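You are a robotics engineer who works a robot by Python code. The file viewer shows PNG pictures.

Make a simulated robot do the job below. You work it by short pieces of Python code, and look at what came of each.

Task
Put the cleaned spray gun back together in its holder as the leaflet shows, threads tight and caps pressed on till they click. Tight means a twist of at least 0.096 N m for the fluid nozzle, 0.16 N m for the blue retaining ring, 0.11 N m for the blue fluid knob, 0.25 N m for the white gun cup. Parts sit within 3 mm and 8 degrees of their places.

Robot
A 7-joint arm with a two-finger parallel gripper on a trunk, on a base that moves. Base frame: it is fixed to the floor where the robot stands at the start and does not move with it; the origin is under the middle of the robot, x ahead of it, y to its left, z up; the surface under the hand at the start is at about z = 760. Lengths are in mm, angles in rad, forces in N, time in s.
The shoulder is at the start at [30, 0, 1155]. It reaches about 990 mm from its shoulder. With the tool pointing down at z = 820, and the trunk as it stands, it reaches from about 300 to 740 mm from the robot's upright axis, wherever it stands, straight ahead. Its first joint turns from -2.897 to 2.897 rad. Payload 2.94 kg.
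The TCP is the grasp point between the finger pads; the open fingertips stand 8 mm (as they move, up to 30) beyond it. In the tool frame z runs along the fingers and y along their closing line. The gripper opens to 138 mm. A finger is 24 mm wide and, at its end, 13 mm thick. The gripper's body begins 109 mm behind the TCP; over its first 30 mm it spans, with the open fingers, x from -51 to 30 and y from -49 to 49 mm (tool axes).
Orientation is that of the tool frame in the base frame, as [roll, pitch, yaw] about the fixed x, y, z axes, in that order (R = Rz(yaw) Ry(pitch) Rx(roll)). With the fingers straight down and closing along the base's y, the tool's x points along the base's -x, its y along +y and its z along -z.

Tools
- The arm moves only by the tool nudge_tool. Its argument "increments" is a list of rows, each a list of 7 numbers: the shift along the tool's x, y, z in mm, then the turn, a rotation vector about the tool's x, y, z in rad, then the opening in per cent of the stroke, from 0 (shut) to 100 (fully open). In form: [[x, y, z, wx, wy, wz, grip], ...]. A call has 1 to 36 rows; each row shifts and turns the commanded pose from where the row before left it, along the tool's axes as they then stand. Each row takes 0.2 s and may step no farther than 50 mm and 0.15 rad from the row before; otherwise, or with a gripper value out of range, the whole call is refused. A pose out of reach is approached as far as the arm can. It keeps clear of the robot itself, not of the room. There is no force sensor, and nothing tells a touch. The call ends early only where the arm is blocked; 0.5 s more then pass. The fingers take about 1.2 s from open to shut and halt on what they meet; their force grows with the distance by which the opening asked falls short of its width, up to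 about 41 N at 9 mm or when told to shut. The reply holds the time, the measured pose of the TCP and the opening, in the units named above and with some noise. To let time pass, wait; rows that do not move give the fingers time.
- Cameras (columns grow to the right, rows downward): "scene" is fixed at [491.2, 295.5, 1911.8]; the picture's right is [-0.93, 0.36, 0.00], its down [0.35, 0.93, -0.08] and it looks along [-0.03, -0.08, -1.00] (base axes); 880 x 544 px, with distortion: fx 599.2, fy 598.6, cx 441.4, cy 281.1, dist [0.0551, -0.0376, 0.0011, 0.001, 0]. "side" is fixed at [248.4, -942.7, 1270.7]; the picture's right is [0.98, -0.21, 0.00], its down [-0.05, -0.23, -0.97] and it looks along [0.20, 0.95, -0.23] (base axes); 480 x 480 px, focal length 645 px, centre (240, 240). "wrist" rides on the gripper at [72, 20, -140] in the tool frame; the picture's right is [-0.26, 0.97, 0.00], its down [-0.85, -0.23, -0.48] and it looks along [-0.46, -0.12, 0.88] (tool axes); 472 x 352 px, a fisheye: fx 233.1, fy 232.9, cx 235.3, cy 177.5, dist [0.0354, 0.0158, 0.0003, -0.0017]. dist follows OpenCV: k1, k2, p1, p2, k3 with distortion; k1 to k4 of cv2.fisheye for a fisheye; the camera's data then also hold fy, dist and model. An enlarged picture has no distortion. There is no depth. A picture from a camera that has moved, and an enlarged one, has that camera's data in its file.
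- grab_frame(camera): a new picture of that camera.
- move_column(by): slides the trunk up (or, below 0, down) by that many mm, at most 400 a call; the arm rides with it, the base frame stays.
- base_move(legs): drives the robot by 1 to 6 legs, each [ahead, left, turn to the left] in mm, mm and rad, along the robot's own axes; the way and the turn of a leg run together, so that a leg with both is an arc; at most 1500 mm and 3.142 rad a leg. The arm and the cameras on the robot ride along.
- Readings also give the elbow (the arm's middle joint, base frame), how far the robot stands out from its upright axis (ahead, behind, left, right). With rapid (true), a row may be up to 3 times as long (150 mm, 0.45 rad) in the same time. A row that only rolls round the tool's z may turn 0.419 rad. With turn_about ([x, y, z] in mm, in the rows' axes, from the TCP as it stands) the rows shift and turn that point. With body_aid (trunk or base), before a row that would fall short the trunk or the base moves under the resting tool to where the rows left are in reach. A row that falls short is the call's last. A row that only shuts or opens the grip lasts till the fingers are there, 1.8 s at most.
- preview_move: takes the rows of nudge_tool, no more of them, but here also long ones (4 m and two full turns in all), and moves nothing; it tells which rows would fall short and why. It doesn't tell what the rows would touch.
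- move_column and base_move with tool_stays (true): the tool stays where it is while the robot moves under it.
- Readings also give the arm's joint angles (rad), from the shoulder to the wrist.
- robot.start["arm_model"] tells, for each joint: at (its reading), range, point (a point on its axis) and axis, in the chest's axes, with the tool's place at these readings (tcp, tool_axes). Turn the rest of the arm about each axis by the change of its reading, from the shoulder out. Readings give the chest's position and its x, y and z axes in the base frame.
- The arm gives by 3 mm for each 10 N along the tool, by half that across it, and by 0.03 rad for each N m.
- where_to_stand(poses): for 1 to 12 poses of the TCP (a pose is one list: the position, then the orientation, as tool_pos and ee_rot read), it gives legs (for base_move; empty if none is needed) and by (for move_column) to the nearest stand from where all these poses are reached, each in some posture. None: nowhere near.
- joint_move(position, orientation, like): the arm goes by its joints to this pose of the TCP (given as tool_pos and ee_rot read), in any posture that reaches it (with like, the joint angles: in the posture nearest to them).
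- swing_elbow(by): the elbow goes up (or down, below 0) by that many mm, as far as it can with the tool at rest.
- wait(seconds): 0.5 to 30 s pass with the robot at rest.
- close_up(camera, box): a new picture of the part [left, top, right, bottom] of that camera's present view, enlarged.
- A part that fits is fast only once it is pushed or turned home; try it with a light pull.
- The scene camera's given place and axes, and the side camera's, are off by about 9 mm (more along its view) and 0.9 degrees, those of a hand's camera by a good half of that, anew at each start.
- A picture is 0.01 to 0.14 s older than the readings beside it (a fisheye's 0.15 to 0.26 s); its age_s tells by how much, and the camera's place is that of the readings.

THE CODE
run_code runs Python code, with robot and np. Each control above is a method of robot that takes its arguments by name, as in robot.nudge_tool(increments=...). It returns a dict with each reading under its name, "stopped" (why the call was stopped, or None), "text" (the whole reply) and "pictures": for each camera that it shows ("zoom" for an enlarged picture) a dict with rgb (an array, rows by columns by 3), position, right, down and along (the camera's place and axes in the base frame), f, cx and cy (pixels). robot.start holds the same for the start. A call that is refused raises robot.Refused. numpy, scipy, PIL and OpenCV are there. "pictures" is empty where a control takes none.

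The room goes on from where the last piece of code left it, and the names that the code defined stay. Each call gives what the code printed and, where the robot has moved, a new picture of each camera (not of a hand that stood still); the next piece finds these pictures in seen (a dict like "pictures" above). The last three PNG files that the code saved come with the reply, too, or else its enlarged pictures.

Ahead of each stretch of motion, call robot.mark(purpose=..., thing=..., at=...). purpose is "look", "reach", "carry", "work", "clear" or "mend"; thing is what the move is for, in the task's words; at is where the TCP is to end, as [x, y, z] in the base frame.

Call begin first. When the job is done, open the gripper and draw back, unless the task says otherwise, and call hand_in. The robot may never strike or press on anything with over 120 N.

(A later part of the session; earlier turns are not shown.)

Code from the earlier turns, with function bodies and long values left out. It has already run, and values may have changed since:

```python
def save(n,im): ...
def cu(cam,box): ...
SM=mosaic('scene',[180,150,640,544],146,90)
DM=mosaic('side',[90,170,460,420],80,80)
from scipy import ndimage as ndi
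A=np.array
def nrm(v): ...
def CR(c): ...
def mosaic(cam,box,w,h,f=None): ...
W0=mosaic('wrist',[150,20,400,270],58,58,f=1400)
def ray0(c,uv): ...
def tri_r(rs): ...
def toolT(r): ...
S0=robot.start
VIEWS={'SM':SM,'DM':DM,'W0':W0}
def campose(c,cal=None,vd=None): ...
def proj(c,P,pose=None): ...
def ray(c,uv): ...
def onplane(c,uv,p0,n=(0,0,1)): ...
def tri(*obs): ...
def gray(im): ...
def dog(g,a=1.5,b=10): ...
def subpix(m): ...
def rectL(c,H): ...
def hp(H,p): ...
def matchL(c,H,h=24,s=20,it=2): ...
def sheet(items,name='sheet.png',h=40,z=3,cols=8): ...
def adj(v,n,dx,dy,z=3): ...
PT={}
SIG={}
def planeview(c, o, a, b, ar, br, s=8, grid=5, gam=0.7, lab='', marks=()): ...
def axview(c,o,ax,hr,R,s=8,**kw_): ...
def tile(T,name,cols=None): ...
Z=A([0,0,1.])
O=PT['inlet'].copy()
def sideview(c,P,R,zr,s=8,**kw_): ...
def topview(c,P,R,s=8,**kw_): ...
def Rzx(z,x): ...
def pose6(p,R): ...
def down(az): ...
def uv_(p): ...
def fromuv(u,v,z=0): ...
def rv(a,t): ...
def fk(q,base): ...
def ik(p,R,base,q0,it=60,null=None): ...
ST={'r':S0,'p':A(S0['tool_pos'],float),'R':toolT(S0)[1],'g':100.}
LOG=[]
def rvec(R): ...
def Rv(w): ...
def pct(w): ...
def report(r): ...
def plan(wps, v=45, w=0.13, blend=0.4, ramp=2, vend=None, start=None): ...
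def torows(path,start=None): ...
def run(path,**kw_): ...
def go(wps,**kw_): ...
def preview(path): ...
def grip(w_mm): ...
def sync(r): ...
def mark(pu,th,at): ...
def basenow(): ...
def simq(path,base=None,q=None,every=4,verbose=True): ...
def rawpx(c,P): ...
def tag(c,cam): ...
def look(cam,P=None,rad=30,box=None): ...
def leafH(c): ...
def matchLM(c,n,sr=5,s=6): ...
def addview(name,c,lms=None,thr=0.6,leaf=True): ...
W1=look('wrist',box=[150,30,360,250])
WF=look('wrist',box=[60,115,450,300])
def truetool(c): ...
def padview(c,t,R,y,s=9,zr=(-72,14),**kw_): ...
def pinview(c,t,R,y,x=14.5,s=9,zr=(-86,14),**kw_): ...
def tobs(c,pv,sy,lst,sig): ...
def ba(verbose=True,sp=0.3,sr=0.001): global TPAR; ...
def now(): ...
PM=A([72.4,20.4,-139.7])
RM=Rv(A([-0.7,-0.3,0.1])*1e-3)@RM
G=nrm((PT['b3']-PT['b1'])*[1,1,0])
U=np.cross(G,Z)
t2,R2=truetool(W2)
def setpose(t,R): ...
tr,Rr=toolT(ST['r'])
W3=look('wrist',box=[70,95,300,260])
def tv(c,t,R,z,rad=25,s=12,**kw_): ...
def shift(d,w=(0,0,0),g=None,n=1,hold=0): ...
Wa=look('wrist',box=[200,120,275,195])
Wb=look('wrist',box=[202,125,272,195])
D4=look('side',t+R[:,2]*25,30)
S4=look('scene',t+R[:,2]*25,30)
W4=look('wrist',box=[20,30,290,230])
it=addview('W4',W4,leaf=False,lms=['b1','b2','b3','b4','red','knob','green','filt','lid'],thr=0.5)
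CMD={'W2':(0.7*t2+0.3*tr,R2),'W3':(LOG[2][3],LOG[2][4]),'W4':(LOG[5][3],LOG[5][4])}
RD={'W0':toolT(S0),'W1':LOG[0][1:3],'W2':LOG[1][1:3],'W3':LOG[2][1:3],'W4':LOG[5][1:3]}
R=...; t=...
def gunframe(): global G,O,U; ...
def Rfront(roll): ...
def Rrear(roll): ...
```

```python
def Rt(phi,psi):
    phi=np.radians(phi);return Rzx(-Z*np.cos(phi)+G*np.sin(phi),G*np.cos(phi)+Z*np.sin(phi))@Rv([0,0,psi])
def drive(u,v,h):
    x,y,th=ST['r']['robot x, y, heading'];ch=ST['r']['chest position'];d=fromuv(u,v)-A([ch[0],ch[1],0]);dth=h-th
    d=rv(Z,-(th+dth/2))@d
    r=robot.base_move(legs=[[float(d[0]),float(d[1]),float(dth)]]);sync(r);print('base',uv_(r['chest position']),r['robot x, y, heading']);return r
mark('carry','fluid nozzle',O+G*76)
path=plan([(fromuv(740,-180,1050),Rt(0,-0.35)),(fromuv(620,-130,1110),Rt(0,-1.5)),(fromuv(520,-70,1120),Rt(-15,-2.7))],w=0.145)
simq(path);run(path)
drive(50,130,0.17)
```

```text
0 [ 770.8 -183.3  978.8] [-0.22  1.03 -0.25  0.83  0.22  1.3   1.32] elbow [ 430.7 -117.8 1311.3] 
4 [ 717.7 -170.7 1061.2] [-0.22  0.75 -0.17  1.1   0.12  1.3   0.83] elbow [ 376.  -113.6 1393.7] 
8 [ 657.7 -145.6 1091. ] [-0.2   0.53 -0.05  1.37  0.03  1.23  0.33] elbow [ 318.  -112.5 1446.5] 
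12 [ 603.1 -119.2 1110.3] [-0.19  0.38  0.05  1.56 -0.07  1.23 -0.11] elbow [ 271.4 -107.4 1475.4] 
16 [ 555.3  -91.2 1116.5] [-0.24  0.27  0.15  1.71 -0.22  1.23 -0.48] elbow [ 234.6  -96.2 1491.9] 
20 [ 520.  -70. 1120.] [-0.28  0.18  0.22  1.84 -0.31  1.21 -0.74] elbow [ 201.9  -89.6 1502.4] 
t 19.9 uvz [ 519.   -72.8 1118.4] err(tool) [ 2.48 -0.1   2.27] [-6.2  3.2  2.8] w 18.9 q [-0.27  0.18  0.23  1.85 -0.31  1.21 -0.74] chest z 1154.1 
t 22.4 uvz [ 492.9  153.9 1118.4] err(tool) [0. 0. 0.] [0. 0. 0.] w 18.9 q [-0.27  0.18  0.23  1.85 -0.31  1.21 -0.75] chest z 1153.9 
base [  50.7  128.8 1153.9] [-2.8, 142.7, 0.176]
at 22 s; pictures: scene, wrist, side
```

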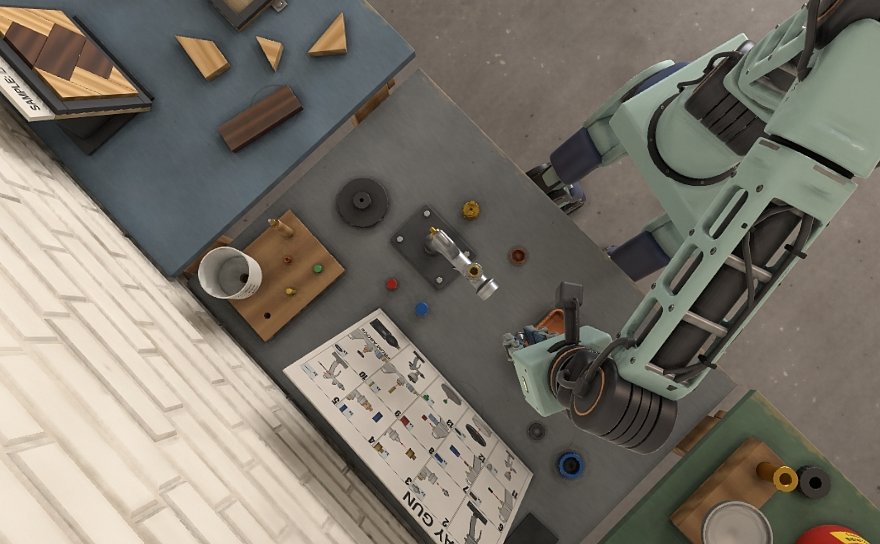

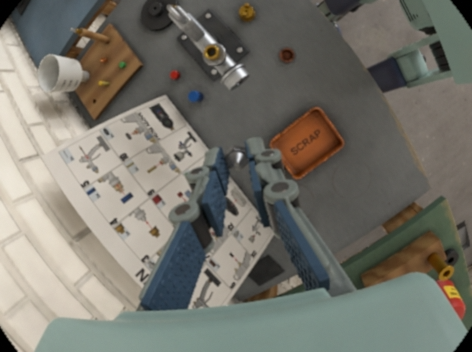

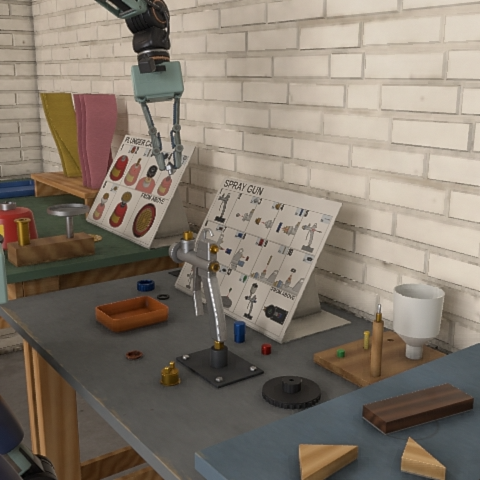

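```python
def fuse(c,rd):
    # replace the view's reported pose by the mean of camera-derived and read tool pose
    t,R=c['tool'];t2_=0.5*(t+rd[0]);R2_=R@Rv(0.6*rvec(R.T@rd[1]))
    c['tool']=(t2_,R2_);c['position']=t2_+R2_@PM;M=R2_@RM;c['right'],c['down'],c['along']=M.T;c['_R']=M;return c
for v in RD: fuse(VIEWS[v],RD[v])
WF['position'],WF['_R'],WF['tool']=W1['position'],W1['_R'],W1['tool']
W5=fuse(look('wrist',box=[70,0,270,220]),toolT(ST['r']))
it=addview('W5',W5,thr=0.55);sheet(it,h=45,z=2,cols=10)
ba.__defaults__=(True,0.6,0.0008);ba();gunframe();print(O,uv_(O),G)
t,R=truetool(W5);D5=look('side',t+A([[0,0,30],[0,0,-40]])@R.T,35)
tile([planeview(D5,t,R[:,1],R[:,2],(-35,35),(-60,48),8)],'t.png')
```

```text
leaflet 45 45 0.20940499198750412
scene [ 5.5  -2.19  3.68] [ 10.5 -12.3  -2.8] sd [0.8  0.83 1.14] [0.9 0.8 1.2]
side [ 2.41 -1.57  8.25] [-13.3   9.2  -0. ] sd [1.52 1.69 1.36] [1.3 1.2 0.7]
wrist [-0.72  2.3   3.81] [ 3.7 -7.1  3.2] sd [0.17 0.32 0.6 ] [0.7 0.7 1.1]
SM n 106 med 0.09 {} 
DM n 87 med 0.12 {} 
W0 n 84 med 0.17 {'noz': 3.6} [ 0.35 -0.8  -0.2  -0.34  0.25 -0.47]
W1 n 71 med 0.16 {} [-0.2  -0.01 -0.13  0.25 -0.35 -1.01]
W2 n 8 med 0.49 {} [ 0.34  0.48 -0.43  0.27 -0.07  0.28]
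S2 n 1 med 0.24 {} 
W3 n 4 med 0.87 {} [-0.14 -0.07  0.53 -0.08  0.22  0.02]
W4 n 7 med 0.43 {} [-0.34 -0.23 -0.22 -0.07 -0.15 -0.02]
W5 n 54 med 0.11 {} [ 0.02  0.59  0.46 -0.16 -0.03  1.03]
tool [2.9 1.8 2.7 1.2 3.4 3.4 0.9 3.4 0.9 1.3 0.4 0.2 0.7 0.7] [ 11.749  69.452  70.449   7.859 -31.927]
{'b1': [440.1, 56.1, 769.8], 'b2': [506.4, 84.4, 769.8], 'b3': [396.7, 157.1, 769.8], 'b4': [462.8, 185.3, 769.7], 'cap': [358.9, 80.8, 781.0], 'cup': [801.8, 57.3, 899.6], 'filt': [730.9, 109.7, 807.1], 'gask': [392.5, 514.4, 765.0], 'green': [670.6, 85.4, 785.9], 'inlet': [412.4, 212.4, 990.9], 'knob': [513.2, 226.4, 798.7], 'lid': [548.0, -8.6, 786.6], 'needle': [700.1, 0.1, 903.0], 'noz': [791.1, 134.1, 792.3], 'red': [550.5, 160.8, 775.5], 'ring': [357.4, 588.1, 778.2], 'spring': [717.0, 50.5, 793.9]}
sd inlet [0.372 0.381 0.746]
[412.449 212.415 944.183] [462.8  32.5 944.2] [-0.394  0.919  0.   ]
at 22 s; pictures: sheet.png, t.png
```

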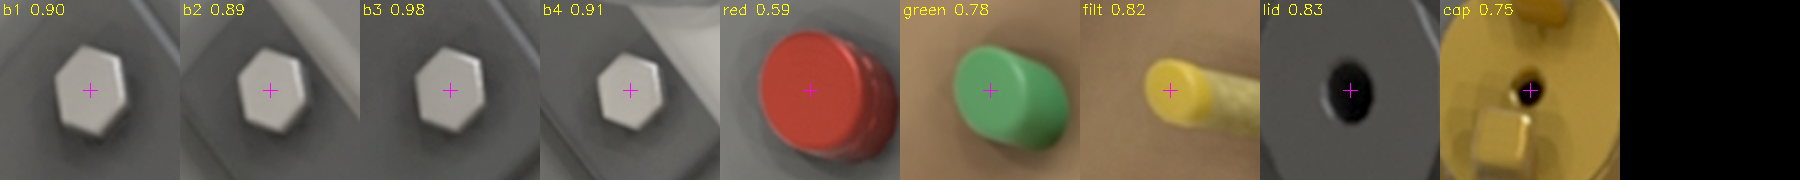

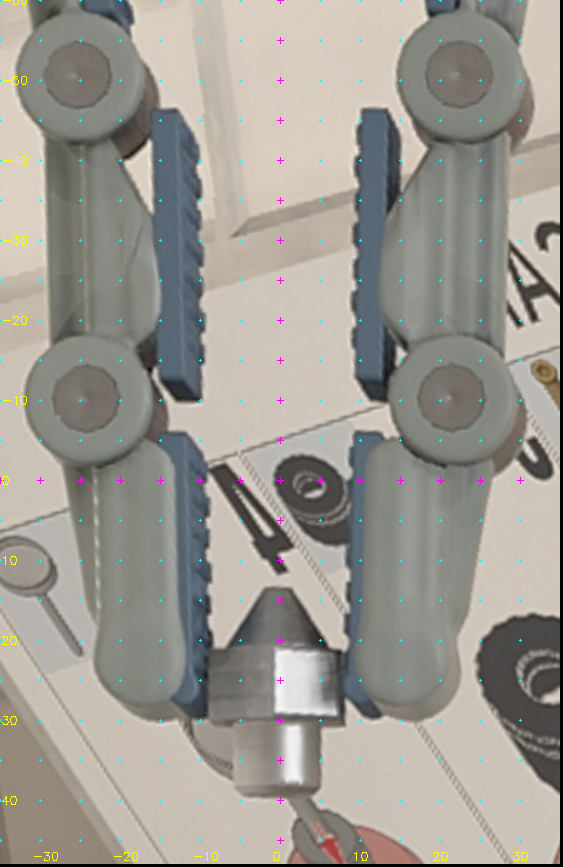

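```python
setpose(*truetool(W5))
FF=44.2
PSI0=-np.pi-2.62
mark('carry','fluid nozzle',O+G*(FF+30.5))
path=plan([(O+G*160+Z*130+U*10,Rt(-45,-3.7)),(O+G*165+Z*30,Rt(-80,-4.9)),(O+G*150,Rt(-90,-5.45)),(O+G*(FF+39.5+28),Rt(-90,PSI0))],w=0.145)
simq(path);r=preview(path)
```

```text
0 [ 492.7  155.5 1117.1] [-0.28  0.19  0.24  1.84 -0.33  1.23 -0.76] elbow [ 180.9  134.9 1500.9] 
4 [ 482.8  174.  1095.7] [-0.4   0.34  0.31  1.8  -0.54  1.39 -0.95] elbow [ 225.5  157.5 1483. ] 
8 [ 473.4  189.9 1067.6] [-0.51  0.51  0.37  1.79 -0.73  1.54 -1.2 ] elbow [ 271.7  191.  1452.6] 
12 [ 468.1  194.8 1027.1] [-0.59  0.76  0.38  1.71 -0.85  1.74 -1.53] elbow [ 329.4  230.  1392.4] 
16 [463.8 196.7 983.9] [-0.66  1.01  0.38  1.65 -0.99  1.9  -1.88] elbow [ 366.7  268.1 1318.9] 
20 [462.8 185.7 950.6] [-0.68  1.19  0.35  1.59 -1.07  2.01 -2.35] elbow [ 386.4  284.4 1256.3] 
24 [462.8 144.2 944.2] [-0.6   1.2   0.35  1.67 -1.13  1.99 -2.72] elbow [ 399.   260.4 1252.9] 
25 rows; every row is in reach
at 22 s; pictures: scene, wrist, side
```

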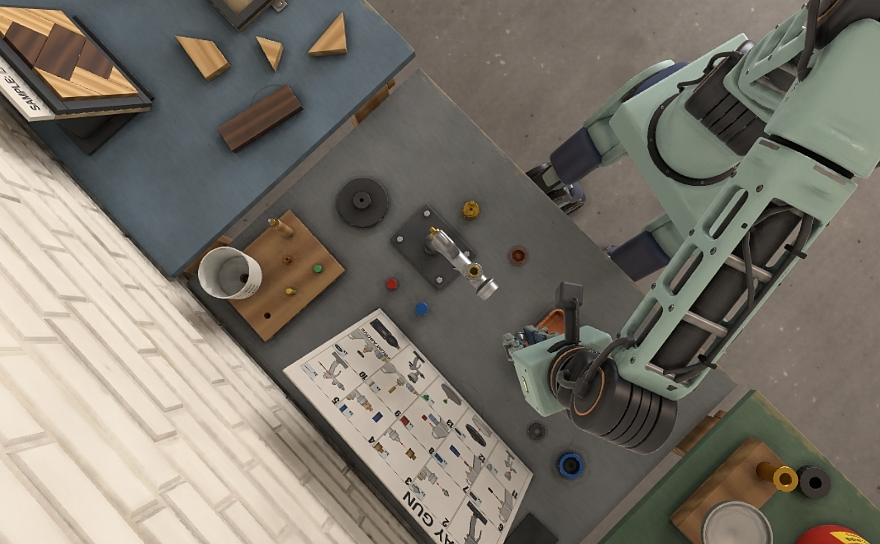

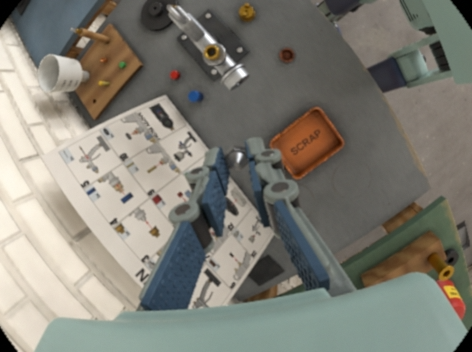

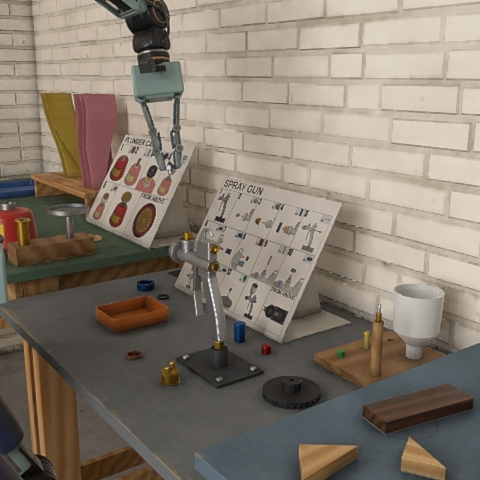

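```python
def solve(p,R,seed,q3=None,base=None):
    base=basenow() if base is None else base
    null=None if q3 is None else (lambda q: np.eye(7)[2]*(q3-q[2]))
    q,e=ik(p,R,base,seed,120,null);q,e=ik(p,R,base,q,50);assert e<2e-3,(q,e);return q
def jpath(q1,tip=40,n=10,q0=None,base=None):
    q0=A(ST['r']['joint angles']) if q0 is None else q0;base=basenow() if base is None else base
    for s in np.linspace(0,1,n+1):
        p,R,P,_=fk(q0+(q1-q0)*s,base);print('%.1f tip'%s,uv_(p+R[:,2]*tip),'cam',uv_(p+R@A([85,24,-135])),'wrist',uv_(P[5]),'elbow',uv_(P[3]))
def jmove(p,R,q):
    r=robot.joint_move(position=[float(x) for x in p],orientation=pose6(p,R)[3:],like=[float(x) for x in q]);ST['p'],ST['R']=A(p,float),R;report(r)
    if r['stopped'] is not None: print(r['text']);raise RuntimeError('stopped')
    return r
pp=O+G*(FF+39.5+28);RR=Rt(-90,PSI0)
q=solve(pp,RR,[-0.85,1.15,0,1.65,-.97,1.78,-2.85],-0.05);print(q);jpath(q)
```

```text
[-0.925  1.159 -0.05   1.674 -0.91   1.728 -2.892]
0.0 tip [ 493.5  143.1 1078.9] cam [ 436.4  123.6 1265.4] wrist [ 494.   223.9 1380.2] elbow [ 176.9  133.4 1502.1]
0.1 tip [ 483.9  137.9 1050.9] cam [ 464.8  121.9 1245.4] wrist [ 512.2  243.4 1343.2] elbow [ 209.6  142.3 1490.9]
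0.2 tip [ 474.5  131.7 1026.2] cam [ 494.5  127.9 1221.2] wrist [ 526.   265.  1303.6] elbow [ 240.1  155.3 1476.4]
0.3 tip [ 465.9  124.8 1005. ] cam [ 523.   141.2 1191.8] wrist [ 535.   287.9 1261.8] elbow [ 267.8  172.1 1458.8]
0.4 tip [458.7 117.4 987.3] cam [ 547.4  160.6 1156.7] wrist [ 539.   311.3 1218.2] elbow [ 292.1  192.  1438.3]
0.5 tip [453.5 110.3 973.2] cam [ 565.4  184.3 1116.1] wrist [ 537.7  334.4 1173.3] elbow [ 312.4  214.5 1415. ]
0.6 tip [450.7 104.2 962.4] cam [ 575.1  209.7 1071. ] wrist [ 531.5  356.3 1127.4] elbow [ 328.3  238.9 1389.3]
0.7 tip [450.4  99.7 954.6] cam [ 575.5  234.3 1022.9] wrist [ 520.4  376.2 1081.2] elbow [ 339.6  264.5 1361.3]
0.8 tip [452.5  97.8 949.3] cam [566.7 255.2 973.9] wrist [ 504.9  393.2 1034.9] elbow [ 346.2  290.5 1331.4]
0.9 tip [456.8  99.1 946.1] cam [549.5 270.6 926.3] wrist [485.5 406.7 989.1] elbow [ 347.9  316.2 1299.7]
1.0 tip [462.8 104.2 944.2] cam [526.  279.2 882.4] wrist [462.8 416.2 944.2] elbow [ 344.9  340.8 1266.7]
at 22 s; pictures: none, as the robot has not moved
```

```python
pp=O+G*(FF+39.5+33);q=solve(pp,RR,q,-0.05)
jmove(pp,RR,q)
```

```text
Traceback (most recent call last):
  File "code32", line 3, in <module>
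    jmove(pp,RR,q)
    ~~~~~^^^^^^^^^
  File "code31", line 11, in jmove
    r=robot.joint_move(position=[float(x) for x in p],orientation=pose6(p,R)[3:],like=[float(x) for x in q]);ST['p'],ST['R']=A(p,float),R;report(r)
Refused: it found no way there; nothing moved
at 22 s; pictures: scene, wrist, side
```

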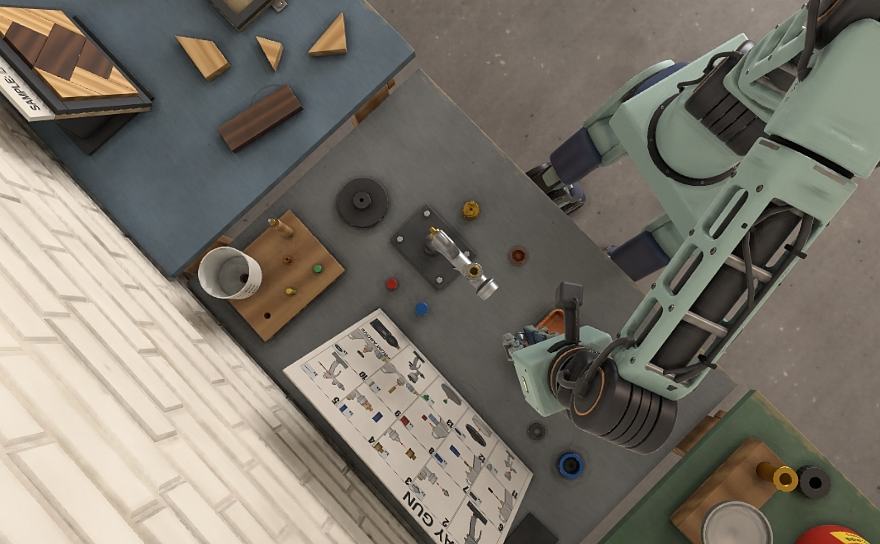

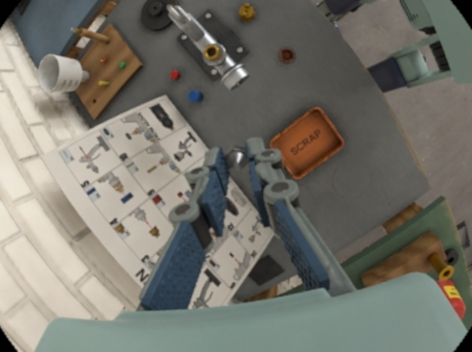

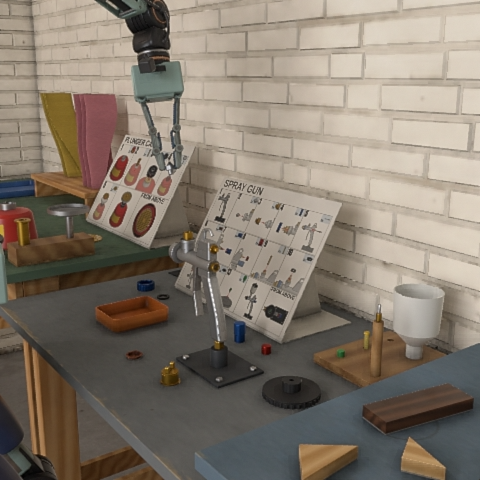

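```python
def look3(P,rad=25,wrad=None):
    return look('scene',P,rad),look('side',P,rad),fuse(look('wrist',P,wrad or rad),toolT(ST['r']))
Sx_,Dx,Wx=look3(A([O+G*35,O+G*90]))
def faceview(c,g,rad=24,s=12,o=None,**kw_): return planeview(c,(O if o is None else o)+G*g,-U,-Z,(-rad,rad),(-rad,rad),s,**kw_)
tile([axview(Sx_,O,G,(20,110),22,s=11,lab='scene'),faceview(Wx,FF,22,s=11),axview(Dx,O,G,(20,110),22,s=11,lab='side'),tv(Wx,*Wx['tool'],22,22,s=11)],'t.png',2)
print(ST['R'].T@(Wx['tool'][0]-ST['p']))
```

```text
[0.468 0.063 0.579]
at 22 s; pictures: t.png
```

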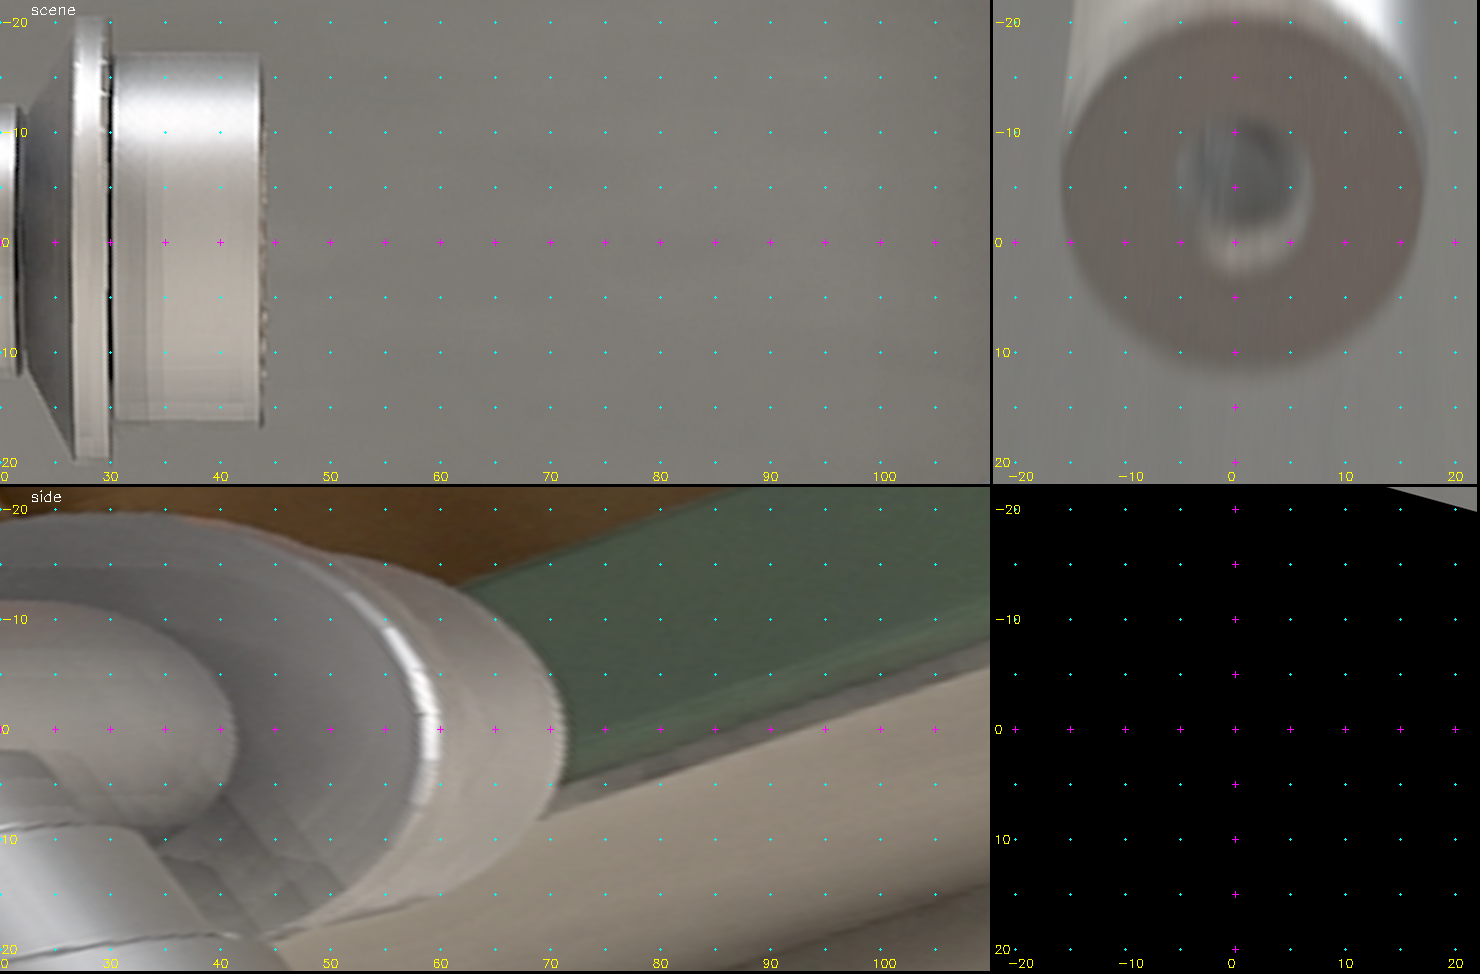

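```python
def edges(c,o,ax,h0,h1,r,win=2.0,s=20,side=(-1,1)):
    # silhouette offsets (mm) of a cylinder of radius r between axial stations h0..h1
    t=axview(c,o,ax,(h0,h1),r+win+1,s,grid=0,gam=0.7).astype(np.float32)[:, :]
    pr=np.median(t,axis=1);g=np.linalg.norm(ndi.gaussian_filter1d(pr,2.5,axis=0,order=1),axis=1);y=np.arange(len(g))/s-(r+win+1);out=[]
    for sg in side:
        m=np.abs(y-sg*r)<win;i=np.argmax(g*m);d=0.5*(g[i-1]-g[i+1])/(g[i-1]-2*g[i]+g[i+1]);out.append(y[i]+d/s)
    return out
def latdir(c,o,ax): return nrm(np.cross(o-campose(c)[0],ax))
for n,c in(('SM',SM),('W0',W0),('W1',W1),('W5',W5),('DM',DM),('Sx',Sx_),('Dx',Dx)):
    b=latdir(c,O,G);s_=''
    for h0,h1,r in([(32,41,16.8),(15,20,12.3),(-35,-22,12.3)] if c['cam']!='side' else [(31,42,16.8),(-60,-52,12.3),(-25,-20,12.3),(-92,-88,8)]):
        e=edges(c,O,G,h0,h1,r,1.5);s_+=' | h%d c=%.2f r=%.2f'%(h0,np.mean(e),np.diff(e)[0]/2)
    print(n,'b(U,Z)=%.2f %.2f'%(b@U,b@Z),s_)
```

```text
SM b(U,Z)=0.99 -0.10  | h32 c=-0.62 r=16.75 | h15 c=-0.14 r=11.42 | h-35 c=-0.18 r=12.52
W0 b(U,Z)=0.98 0.20  | h32 c=-0.03 r=17.20 | h15 c=0.00 r=12.50 | h-35 c=0.06 r=12.41
W1 b(U,Z)=1.00 0.08  | h32 c=-0.03 r=17.22 | h15 c=0.61 r=11.88 | h-35 c=-0.08 r=12.43
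W5 b(U,Z)=1.00 0.05  | h32 c=0.76 r=16.35 | h15 c=-0.08 r=12.57 | h-35 c=-0.10 r=12.56
DM b(U,Z)=0.48 0.88  | h31 c=0.06 r=18.10 | h-60 c=1.10 r=12.52 | h-25 c=-0.03 r=11.65 | h-92 c=0.43 r=7.58
Sx b(U,Z)=0.99 -0.10  | h32 c=-0.61 r=16.73 | h15 c=-0.66 r=11.97 | h-35 c=0.80 r=11.54
Dx b(U,Z)=0.48 0.88  | h31 c=1.10 r=17.70 | h-60 c=1.19 r=12.65 | h-25 c=0.24 r=11.95 | h-92 c=nan r=nan
at 22 s; pictures: none, as the robot has not moved
```

```python
tile([axview(DM,O,G,(-110,75),24,s=10,lab='side'),axview(W5,O,G,(-110,75),24,s=10,lab='W5')],'t.png',1)
PSI0=-np.pi-2.42;RR=Rt(-90,PSI0)
pp=O+Z*0.6+G*(FF+39.5+33);q=solve(pp,RR,q,-0.0);print(q,pose6(pp,RR))
try: jmove(pp,RR,q)
except robot.Refused as e: print('refused',e)
```

```text
[-0.893  1.16  -0.     1.663 -0.932  1.765 -2.674] [366.41212633182624, 319.6510749352959, 944.7830066881331, 1.5707963267948966, 0.8492036732051029, 0.4055095503686056]
refused it found no way there; nothing moved
at 22 s; pictures: scene, wrist, side, t.png
```

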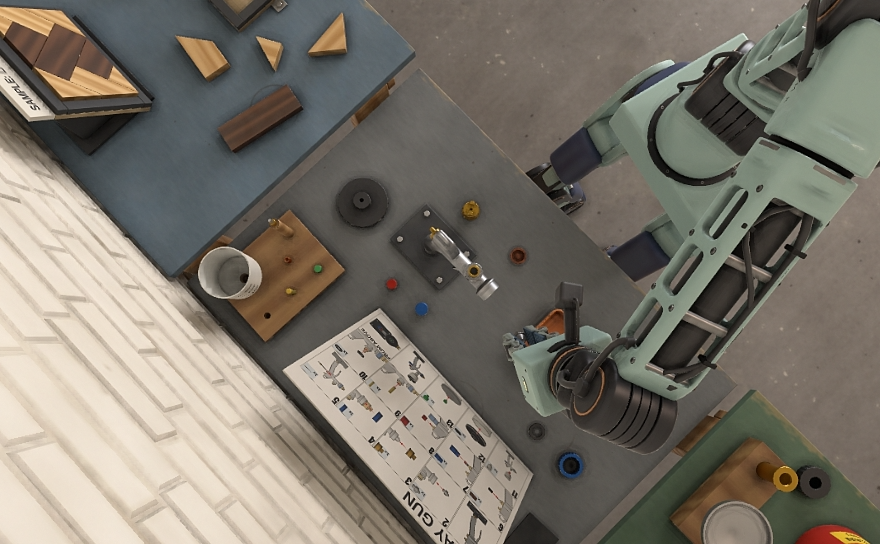

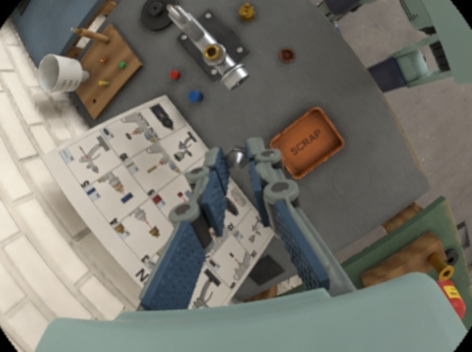

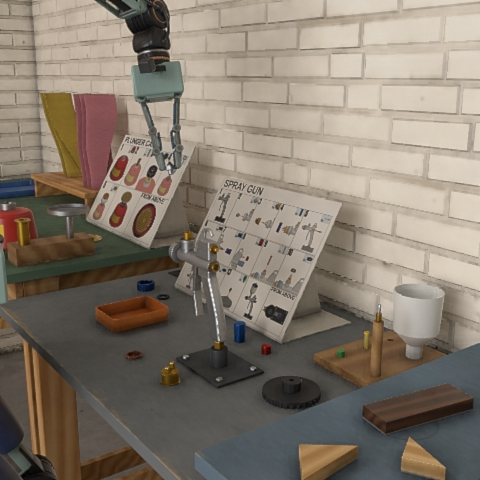

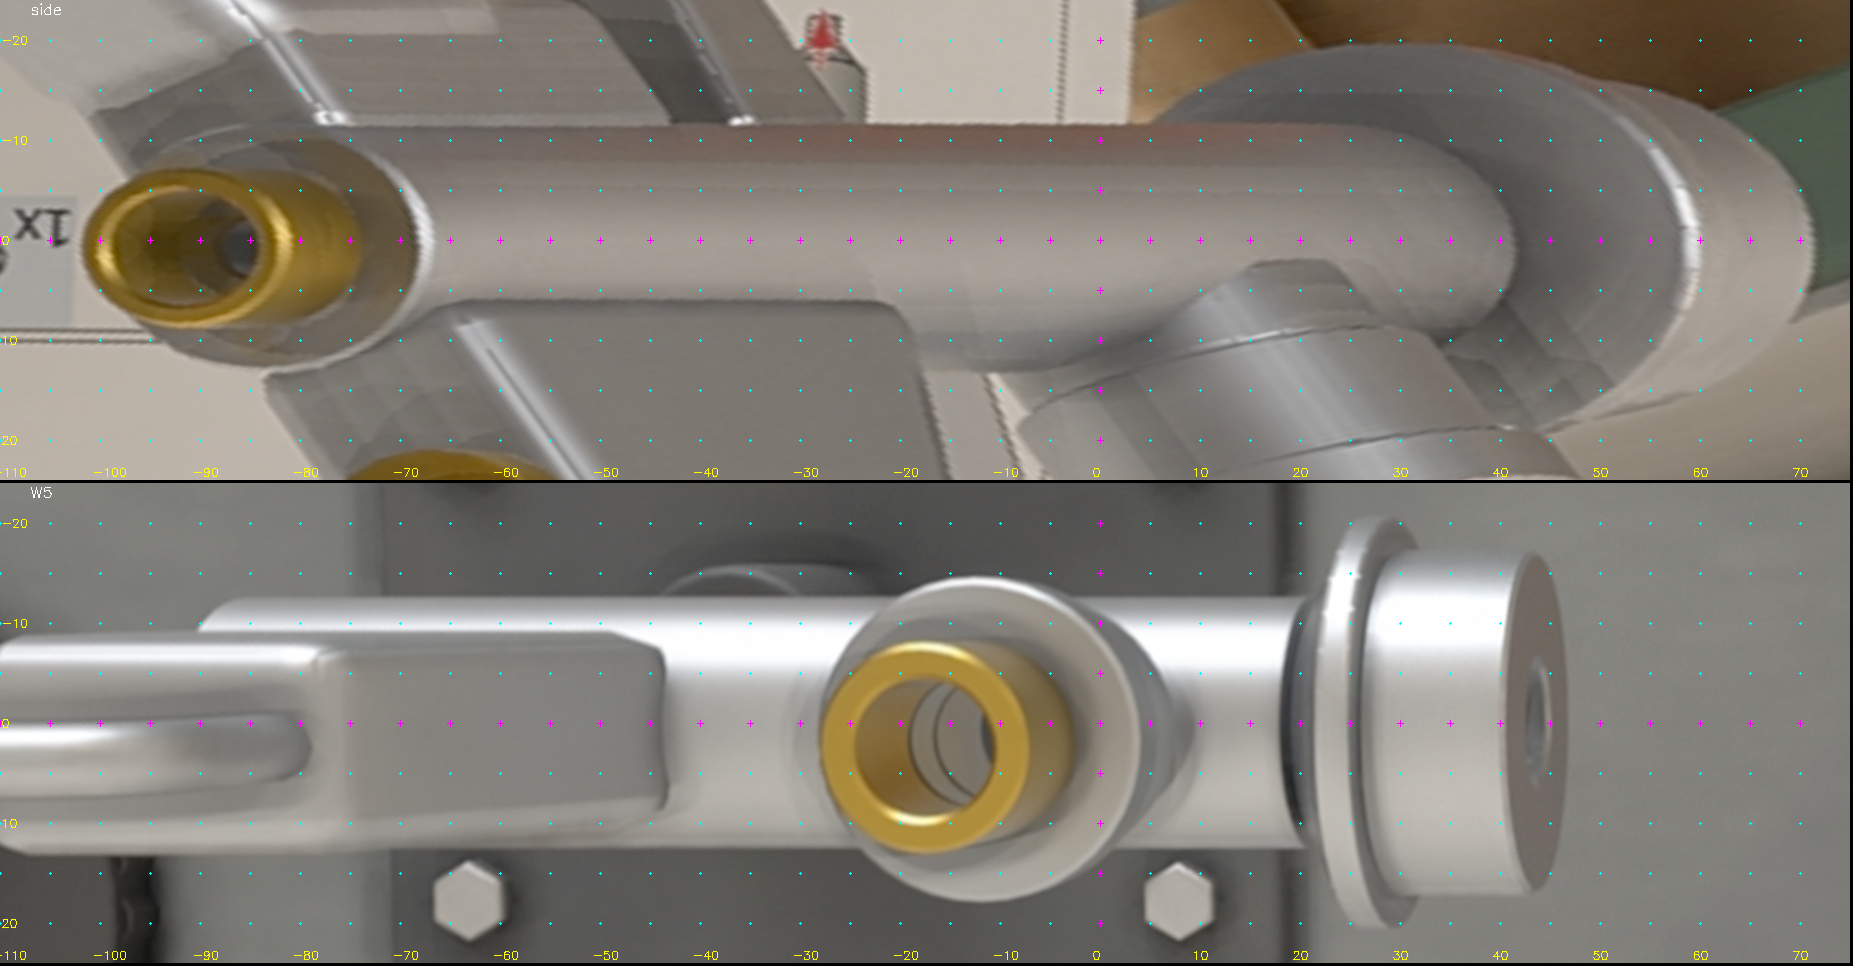

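```python
def gunframe():
    global G,U,O
    G=nrm((PT['b3']-PT['b1'])*[1,1,0]);U=np.cross(G,Z);O=PT['inlet']-Z*45.7-U*0.1
gunframe();FF=43.8
PSI0=-np.pi-2.55;RR=Rt(-90,PSI0)
for gap,dz in((55,0),(75,10),(75,40)):
    pp=O+G*(FF+39.5+gap)+Z*dz;q=solve(pp,RR,q,-0.03);print(q)
    try: jmove(pp,RR,q);break
    except robot.Refused as e: print('refused',e)
```

```text
[-0.95   1.175 -0.03   1.611 -0.887  1.779 -2.842]
refused it found no way there; nothing moved
[-0.98   1.167 -0.03   1.574 -0.867  1.817 -2.87 ]
refused it found no way there; nothing moved
[-0.98   1.093 -0.03   1.618 -0.875  1.836 -2.894]
refused it found no way there; nothing moved
at 22 s; pictures: scene, wrist, side
```

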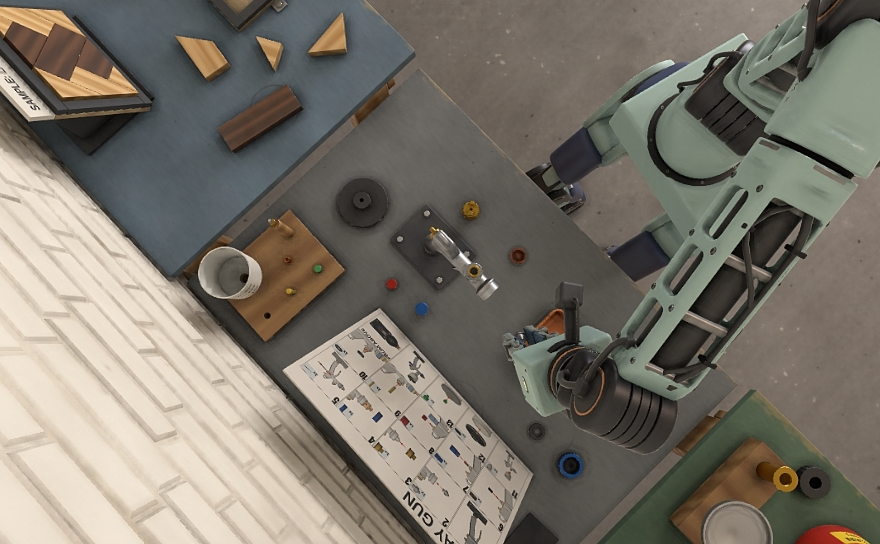

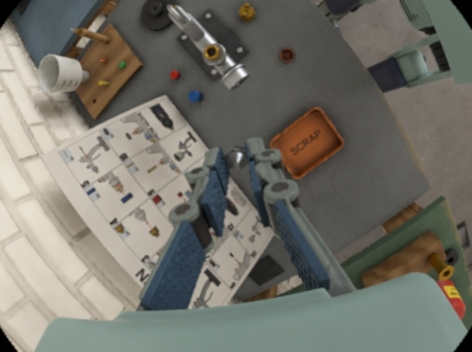

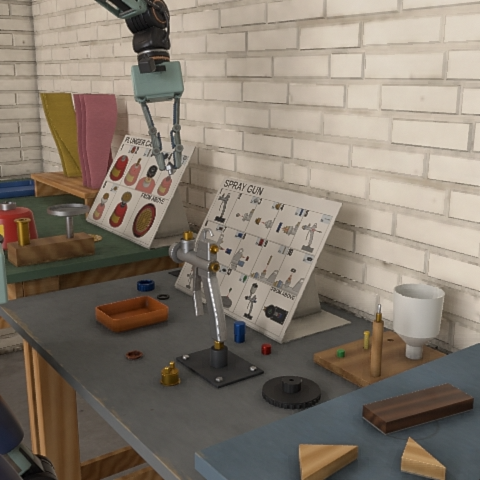

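```python
PSI0=-np.pi-2.7;RR=Rt(-90,PSI0)
pp=O+G*(FF+39.5+33)
path=plan([(O+G*128+Z*90+U*5,Rt(-48,-3.9)),(O+G*128+Z*15,Rt(-82,-5.2)),(pp,RR)],w=0.145)
simq(path)
r=preview(path+[(O+G*75,Rt(-90,PSI0+a),0) for a in np.linspace(0,5.6,6)])
if 'every row' in r['text']: run(path)
```

```text
0 [ 492.7  154.  1116. ] [-0.27  0.19  0.23  1.84 -0.33  1.22 -0.77] elbow [ 181.   134.5 1500.9] 
4 [ 482.5  156.7 1083. ] [-0.36  0.34  0.29  1.83 -0.53  1.34 -0.99] elbow [ 226.8  151.2 1483.1] 
8 [ 472.2  159.3 1047.5] [-0.45  0.49  0.34  1.87 -0.73  1.44 -1.22] elbow [ 268.9  177.  1457.3] 
12 [ 466.5  160.4 1015.1] [-0.52  0.69  0.37  1.83 -0.86  1.59 -1.53] elbow [ 318.4  206.3 1412.4] 
16 [464.4 160.5 985.1] [-0.58  0.92  0.37  1.74 -0.96  1.78 -1.9 ] elbow [ 362.6  237.3 1347.8] 
20 [462.8 158.3 958.9] [-0.61  1.1   0.37  1.7  -1.08  1.91 -2.3 ] elbow [ 386.1  258.5 1289.6] 
24 [462.7 149.6 946.3] [-0.59  1.2   0.38  1.67 -1.14  2.01 -2.76] elbow [ 399.9  257.9 1253.5] 
25 [462.7 148.8 945.2] [-0.6   1.21  0.37  1.66 -1.14  2.01 -2.8 ] elbow [ 399.7  259.9 1251.4] 
32 rows; every row is in reach
t 27.9 uvz [461.8 148.6 943. ] err(tool) [ 1.58 -1.77  0.19] [-4.   1.5  1.2] w 18.9 q [-0.71  1.18  0.23  1.67 -1.06  1.9  -2.85] chest z 1154.0
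at 28 s; pictures: scene, wrist, side
```

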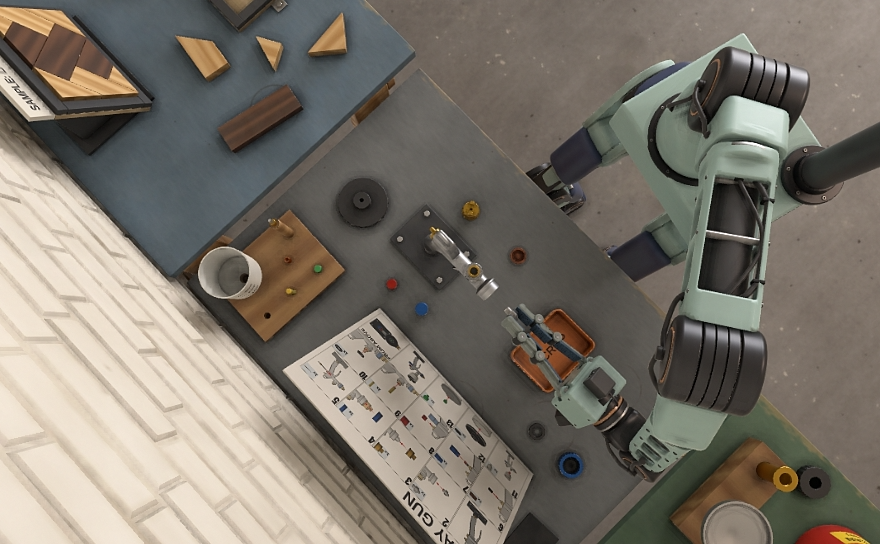

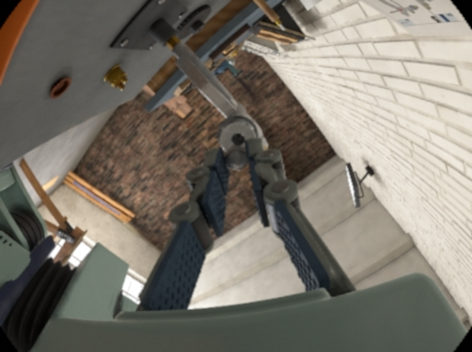

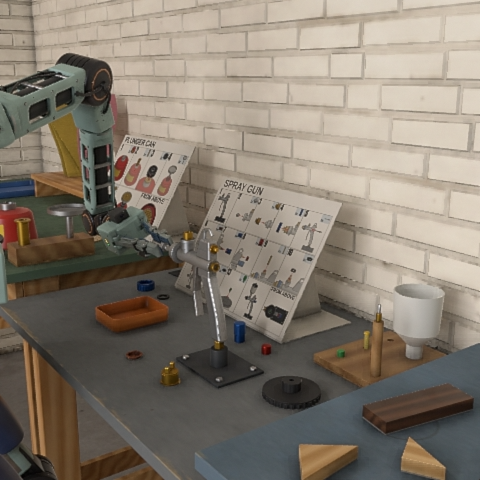

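```python
Sx_,Dx,Wx=look3(A([O+G*35,O+G*100]))
tile([axview(Sx_,O,G,(30,120),22,s=11,lab='scene'),faceview(Wx,FF,22,s=11),axview(Dx,O,G,(30,120),22,s=11,lab='side'),tv(Wx,*Wx['tool'],22,22,s=11)],'t.png',2)
def rel(p): d=A(p)-O;return A([d@U,d@G,d[2]]).round(2)
def axerr(R,ax): z=R[:,2]-ax;return (A([z@U,z[2]])*1e3).round(1)
t,R=Wx['tool'];print('spigot end by readings',rel(t+R[:,2]*39.5),axerr(R,-G),'lat dirs',[ (round(latdir(c,O+G*80,G)@U,2),round(latdir(c,O+G*80,G)[2],2)) for c in(Sx_,Dx)])
```

```text
spigot end by readings [-1.52 76.56 -1.6 ] [4.7 0.4] lat dirs [(np.float64(0.99), np.float64(-0.1)), (np.float64(0.48), np.float64(0.88))]
at 28 s; pictures: t.png
```

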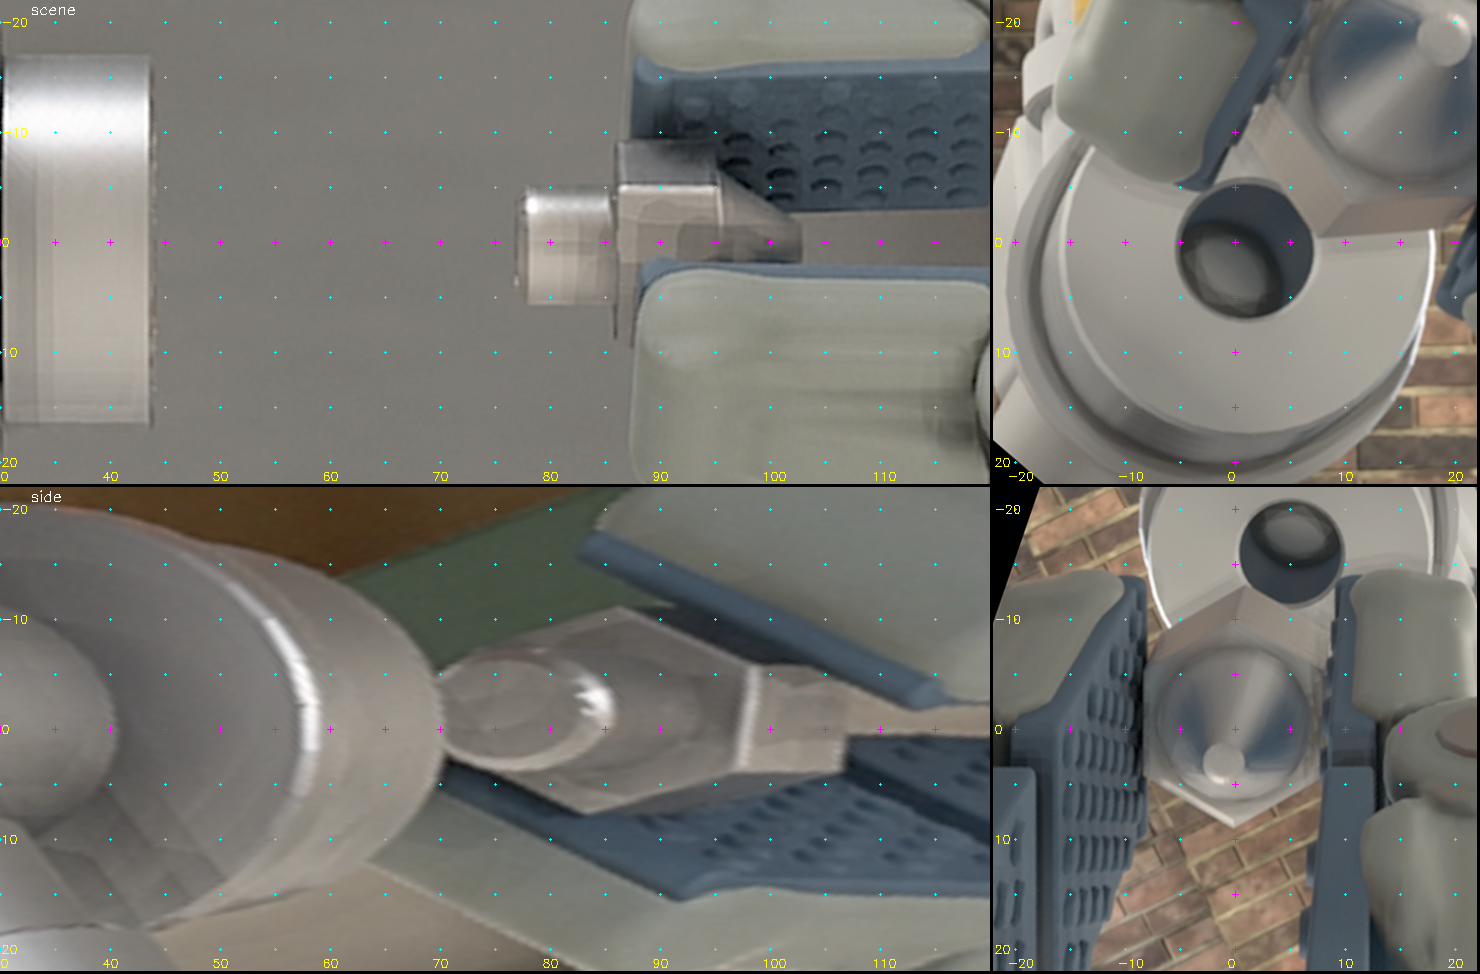

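```python
def gp(u,g,z): return O+U*u+G*g+Z*z
def circ(c0,ax,r,n=240):
    ax=nrm(ax);a=nrm(np.cross(ax,[0.3,0.2,0.9]));b=np.cross(ax,a);th=np.linspace(0,2*np.pi,n);return c0+r*(np.outer(np.cos(th),a)+np.outer(np.sin(th),b))
RED=(255,0,0);GRN=(0,255,0)
TIP=A([0.4,0,39.7])
setpose(gp(0.1,76.8,-2.0)-R@TIP,R)
def tipto(P,Rr): return P-Rr@TIP
go([(tipto(gp(0,FF+3,0),RR),RR)],v=12)
```

```text
t 29.1 uvz [462.3 118.1 946.9] err(tool) [-1.33  0.36  0.87] [ 5.2 -2.4  1.2] w 18.9 q [-0.67  1.15  0.21  1.73 -1.09  1.86 -2.84] chest z 1154.0
at 29 s; pictures: scene, wrist, side
```

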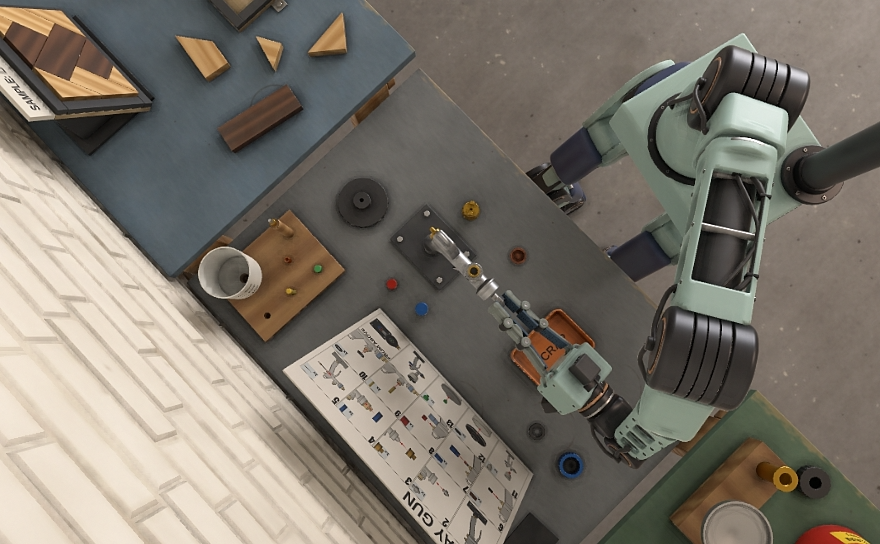

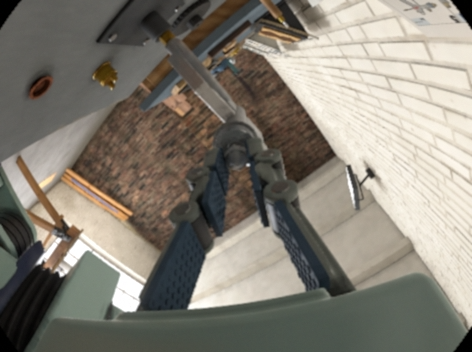

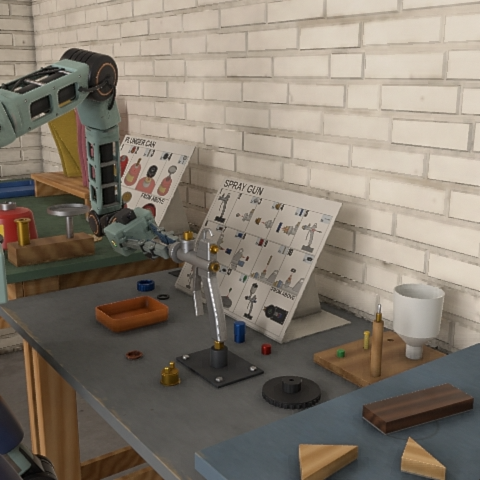

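```python
def frontcheck(gr=(28,75),ztool=22,s=12,extra=()):
    global Sx_,Dx,Wx
    Sx_,Dx,Wx=look3(A([O+G*gr[0],O+G*gr[1]]),24);t,R=Wx['tool']
    mk=[(circ(O+G*FF,G,17),RED),(circ(O+G*30,G,20.3),RED)]+list(extra)
    tile([axview(Sx_,O,G,gr,25,s=s,lab='scene'),faceview(Wx,FF,25,s=s,marks=mk),axview(Dx,O,G,(gr[0]+10,gr[1]+10),25,s=s,lab='side')],'t.png')
    print('tip by readings',rel(t+R@TIP),'cmd',rel(ST['p']+ST['R']@TIP),axerr(R,-G));return t,R
frontcheck();
```

```text
tip by readings [-0.49 45.85  1.91] cmd [ 0.  46.8  0. ] [-4.5 -0.6]
at 29 s; pictures: t.png
```

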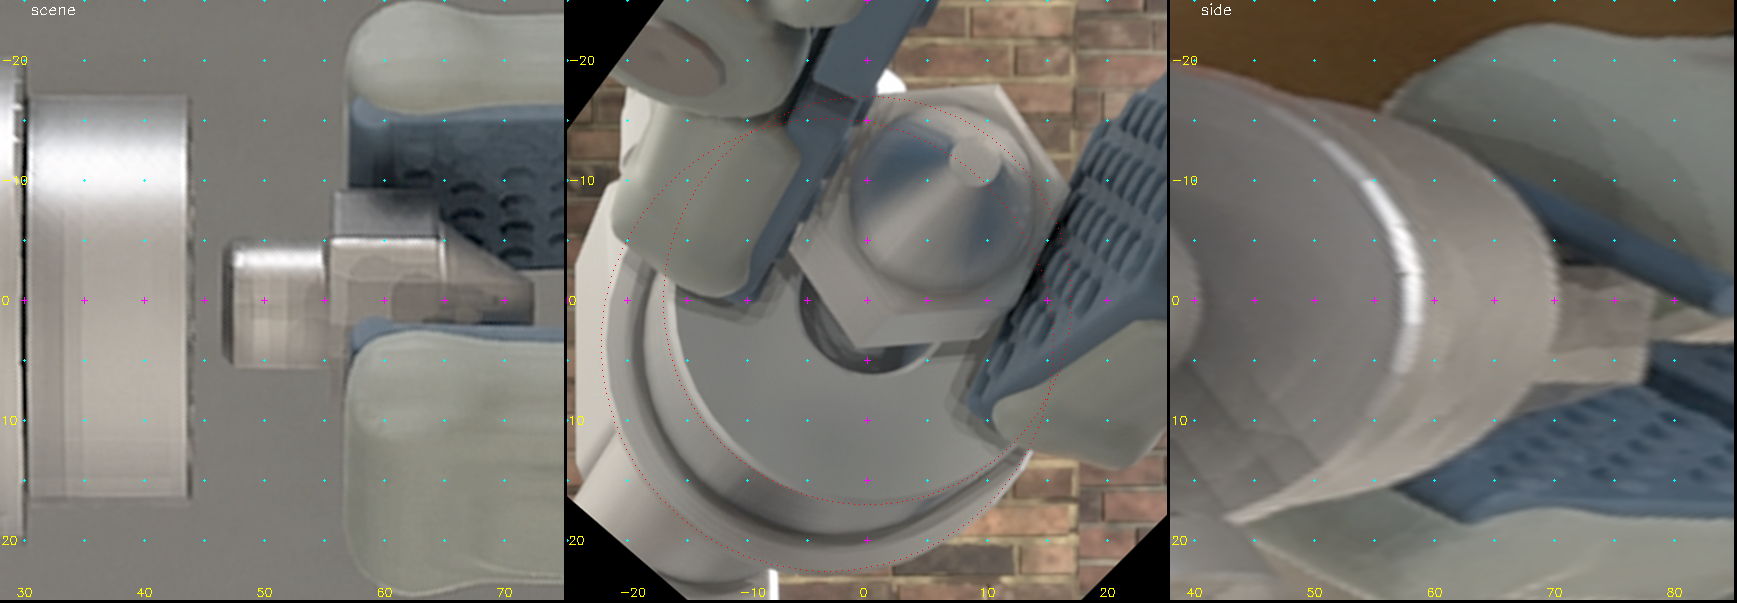

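```python
mark('carry','fluid nozzle',O+G*(FF-6.5+39.7))
ST['p']=ST['p']+(gp(0.45,46.5,1.2)-gp(0,46.8,0))
run([(tipto(gp(0.1*(g>FF+1),g,0.3*(g>FF+1)),RR),RR,0) for g in (FF+1.3,FF-0.2,FF-2,FF-4,FF-5.5,FF-6.5)])
frontcheck();
```

```text
t 30.5 uvz [462.1 109.4 946.5] err(tool) [-1.04  0.04  0.11] [ 3.2 -2.4  1.2] w 18.9 q [-0.66  1.15  0.2   1.75 -1.1   1.85 -2.83] chest z 1155.4 
tip by readings [-0.88 37.8   0.9 ] cmd [ 0.  37.3  0. ] [-2.9  1.1]
at 31 s; pictures: scene, wrist, side, t.png
```

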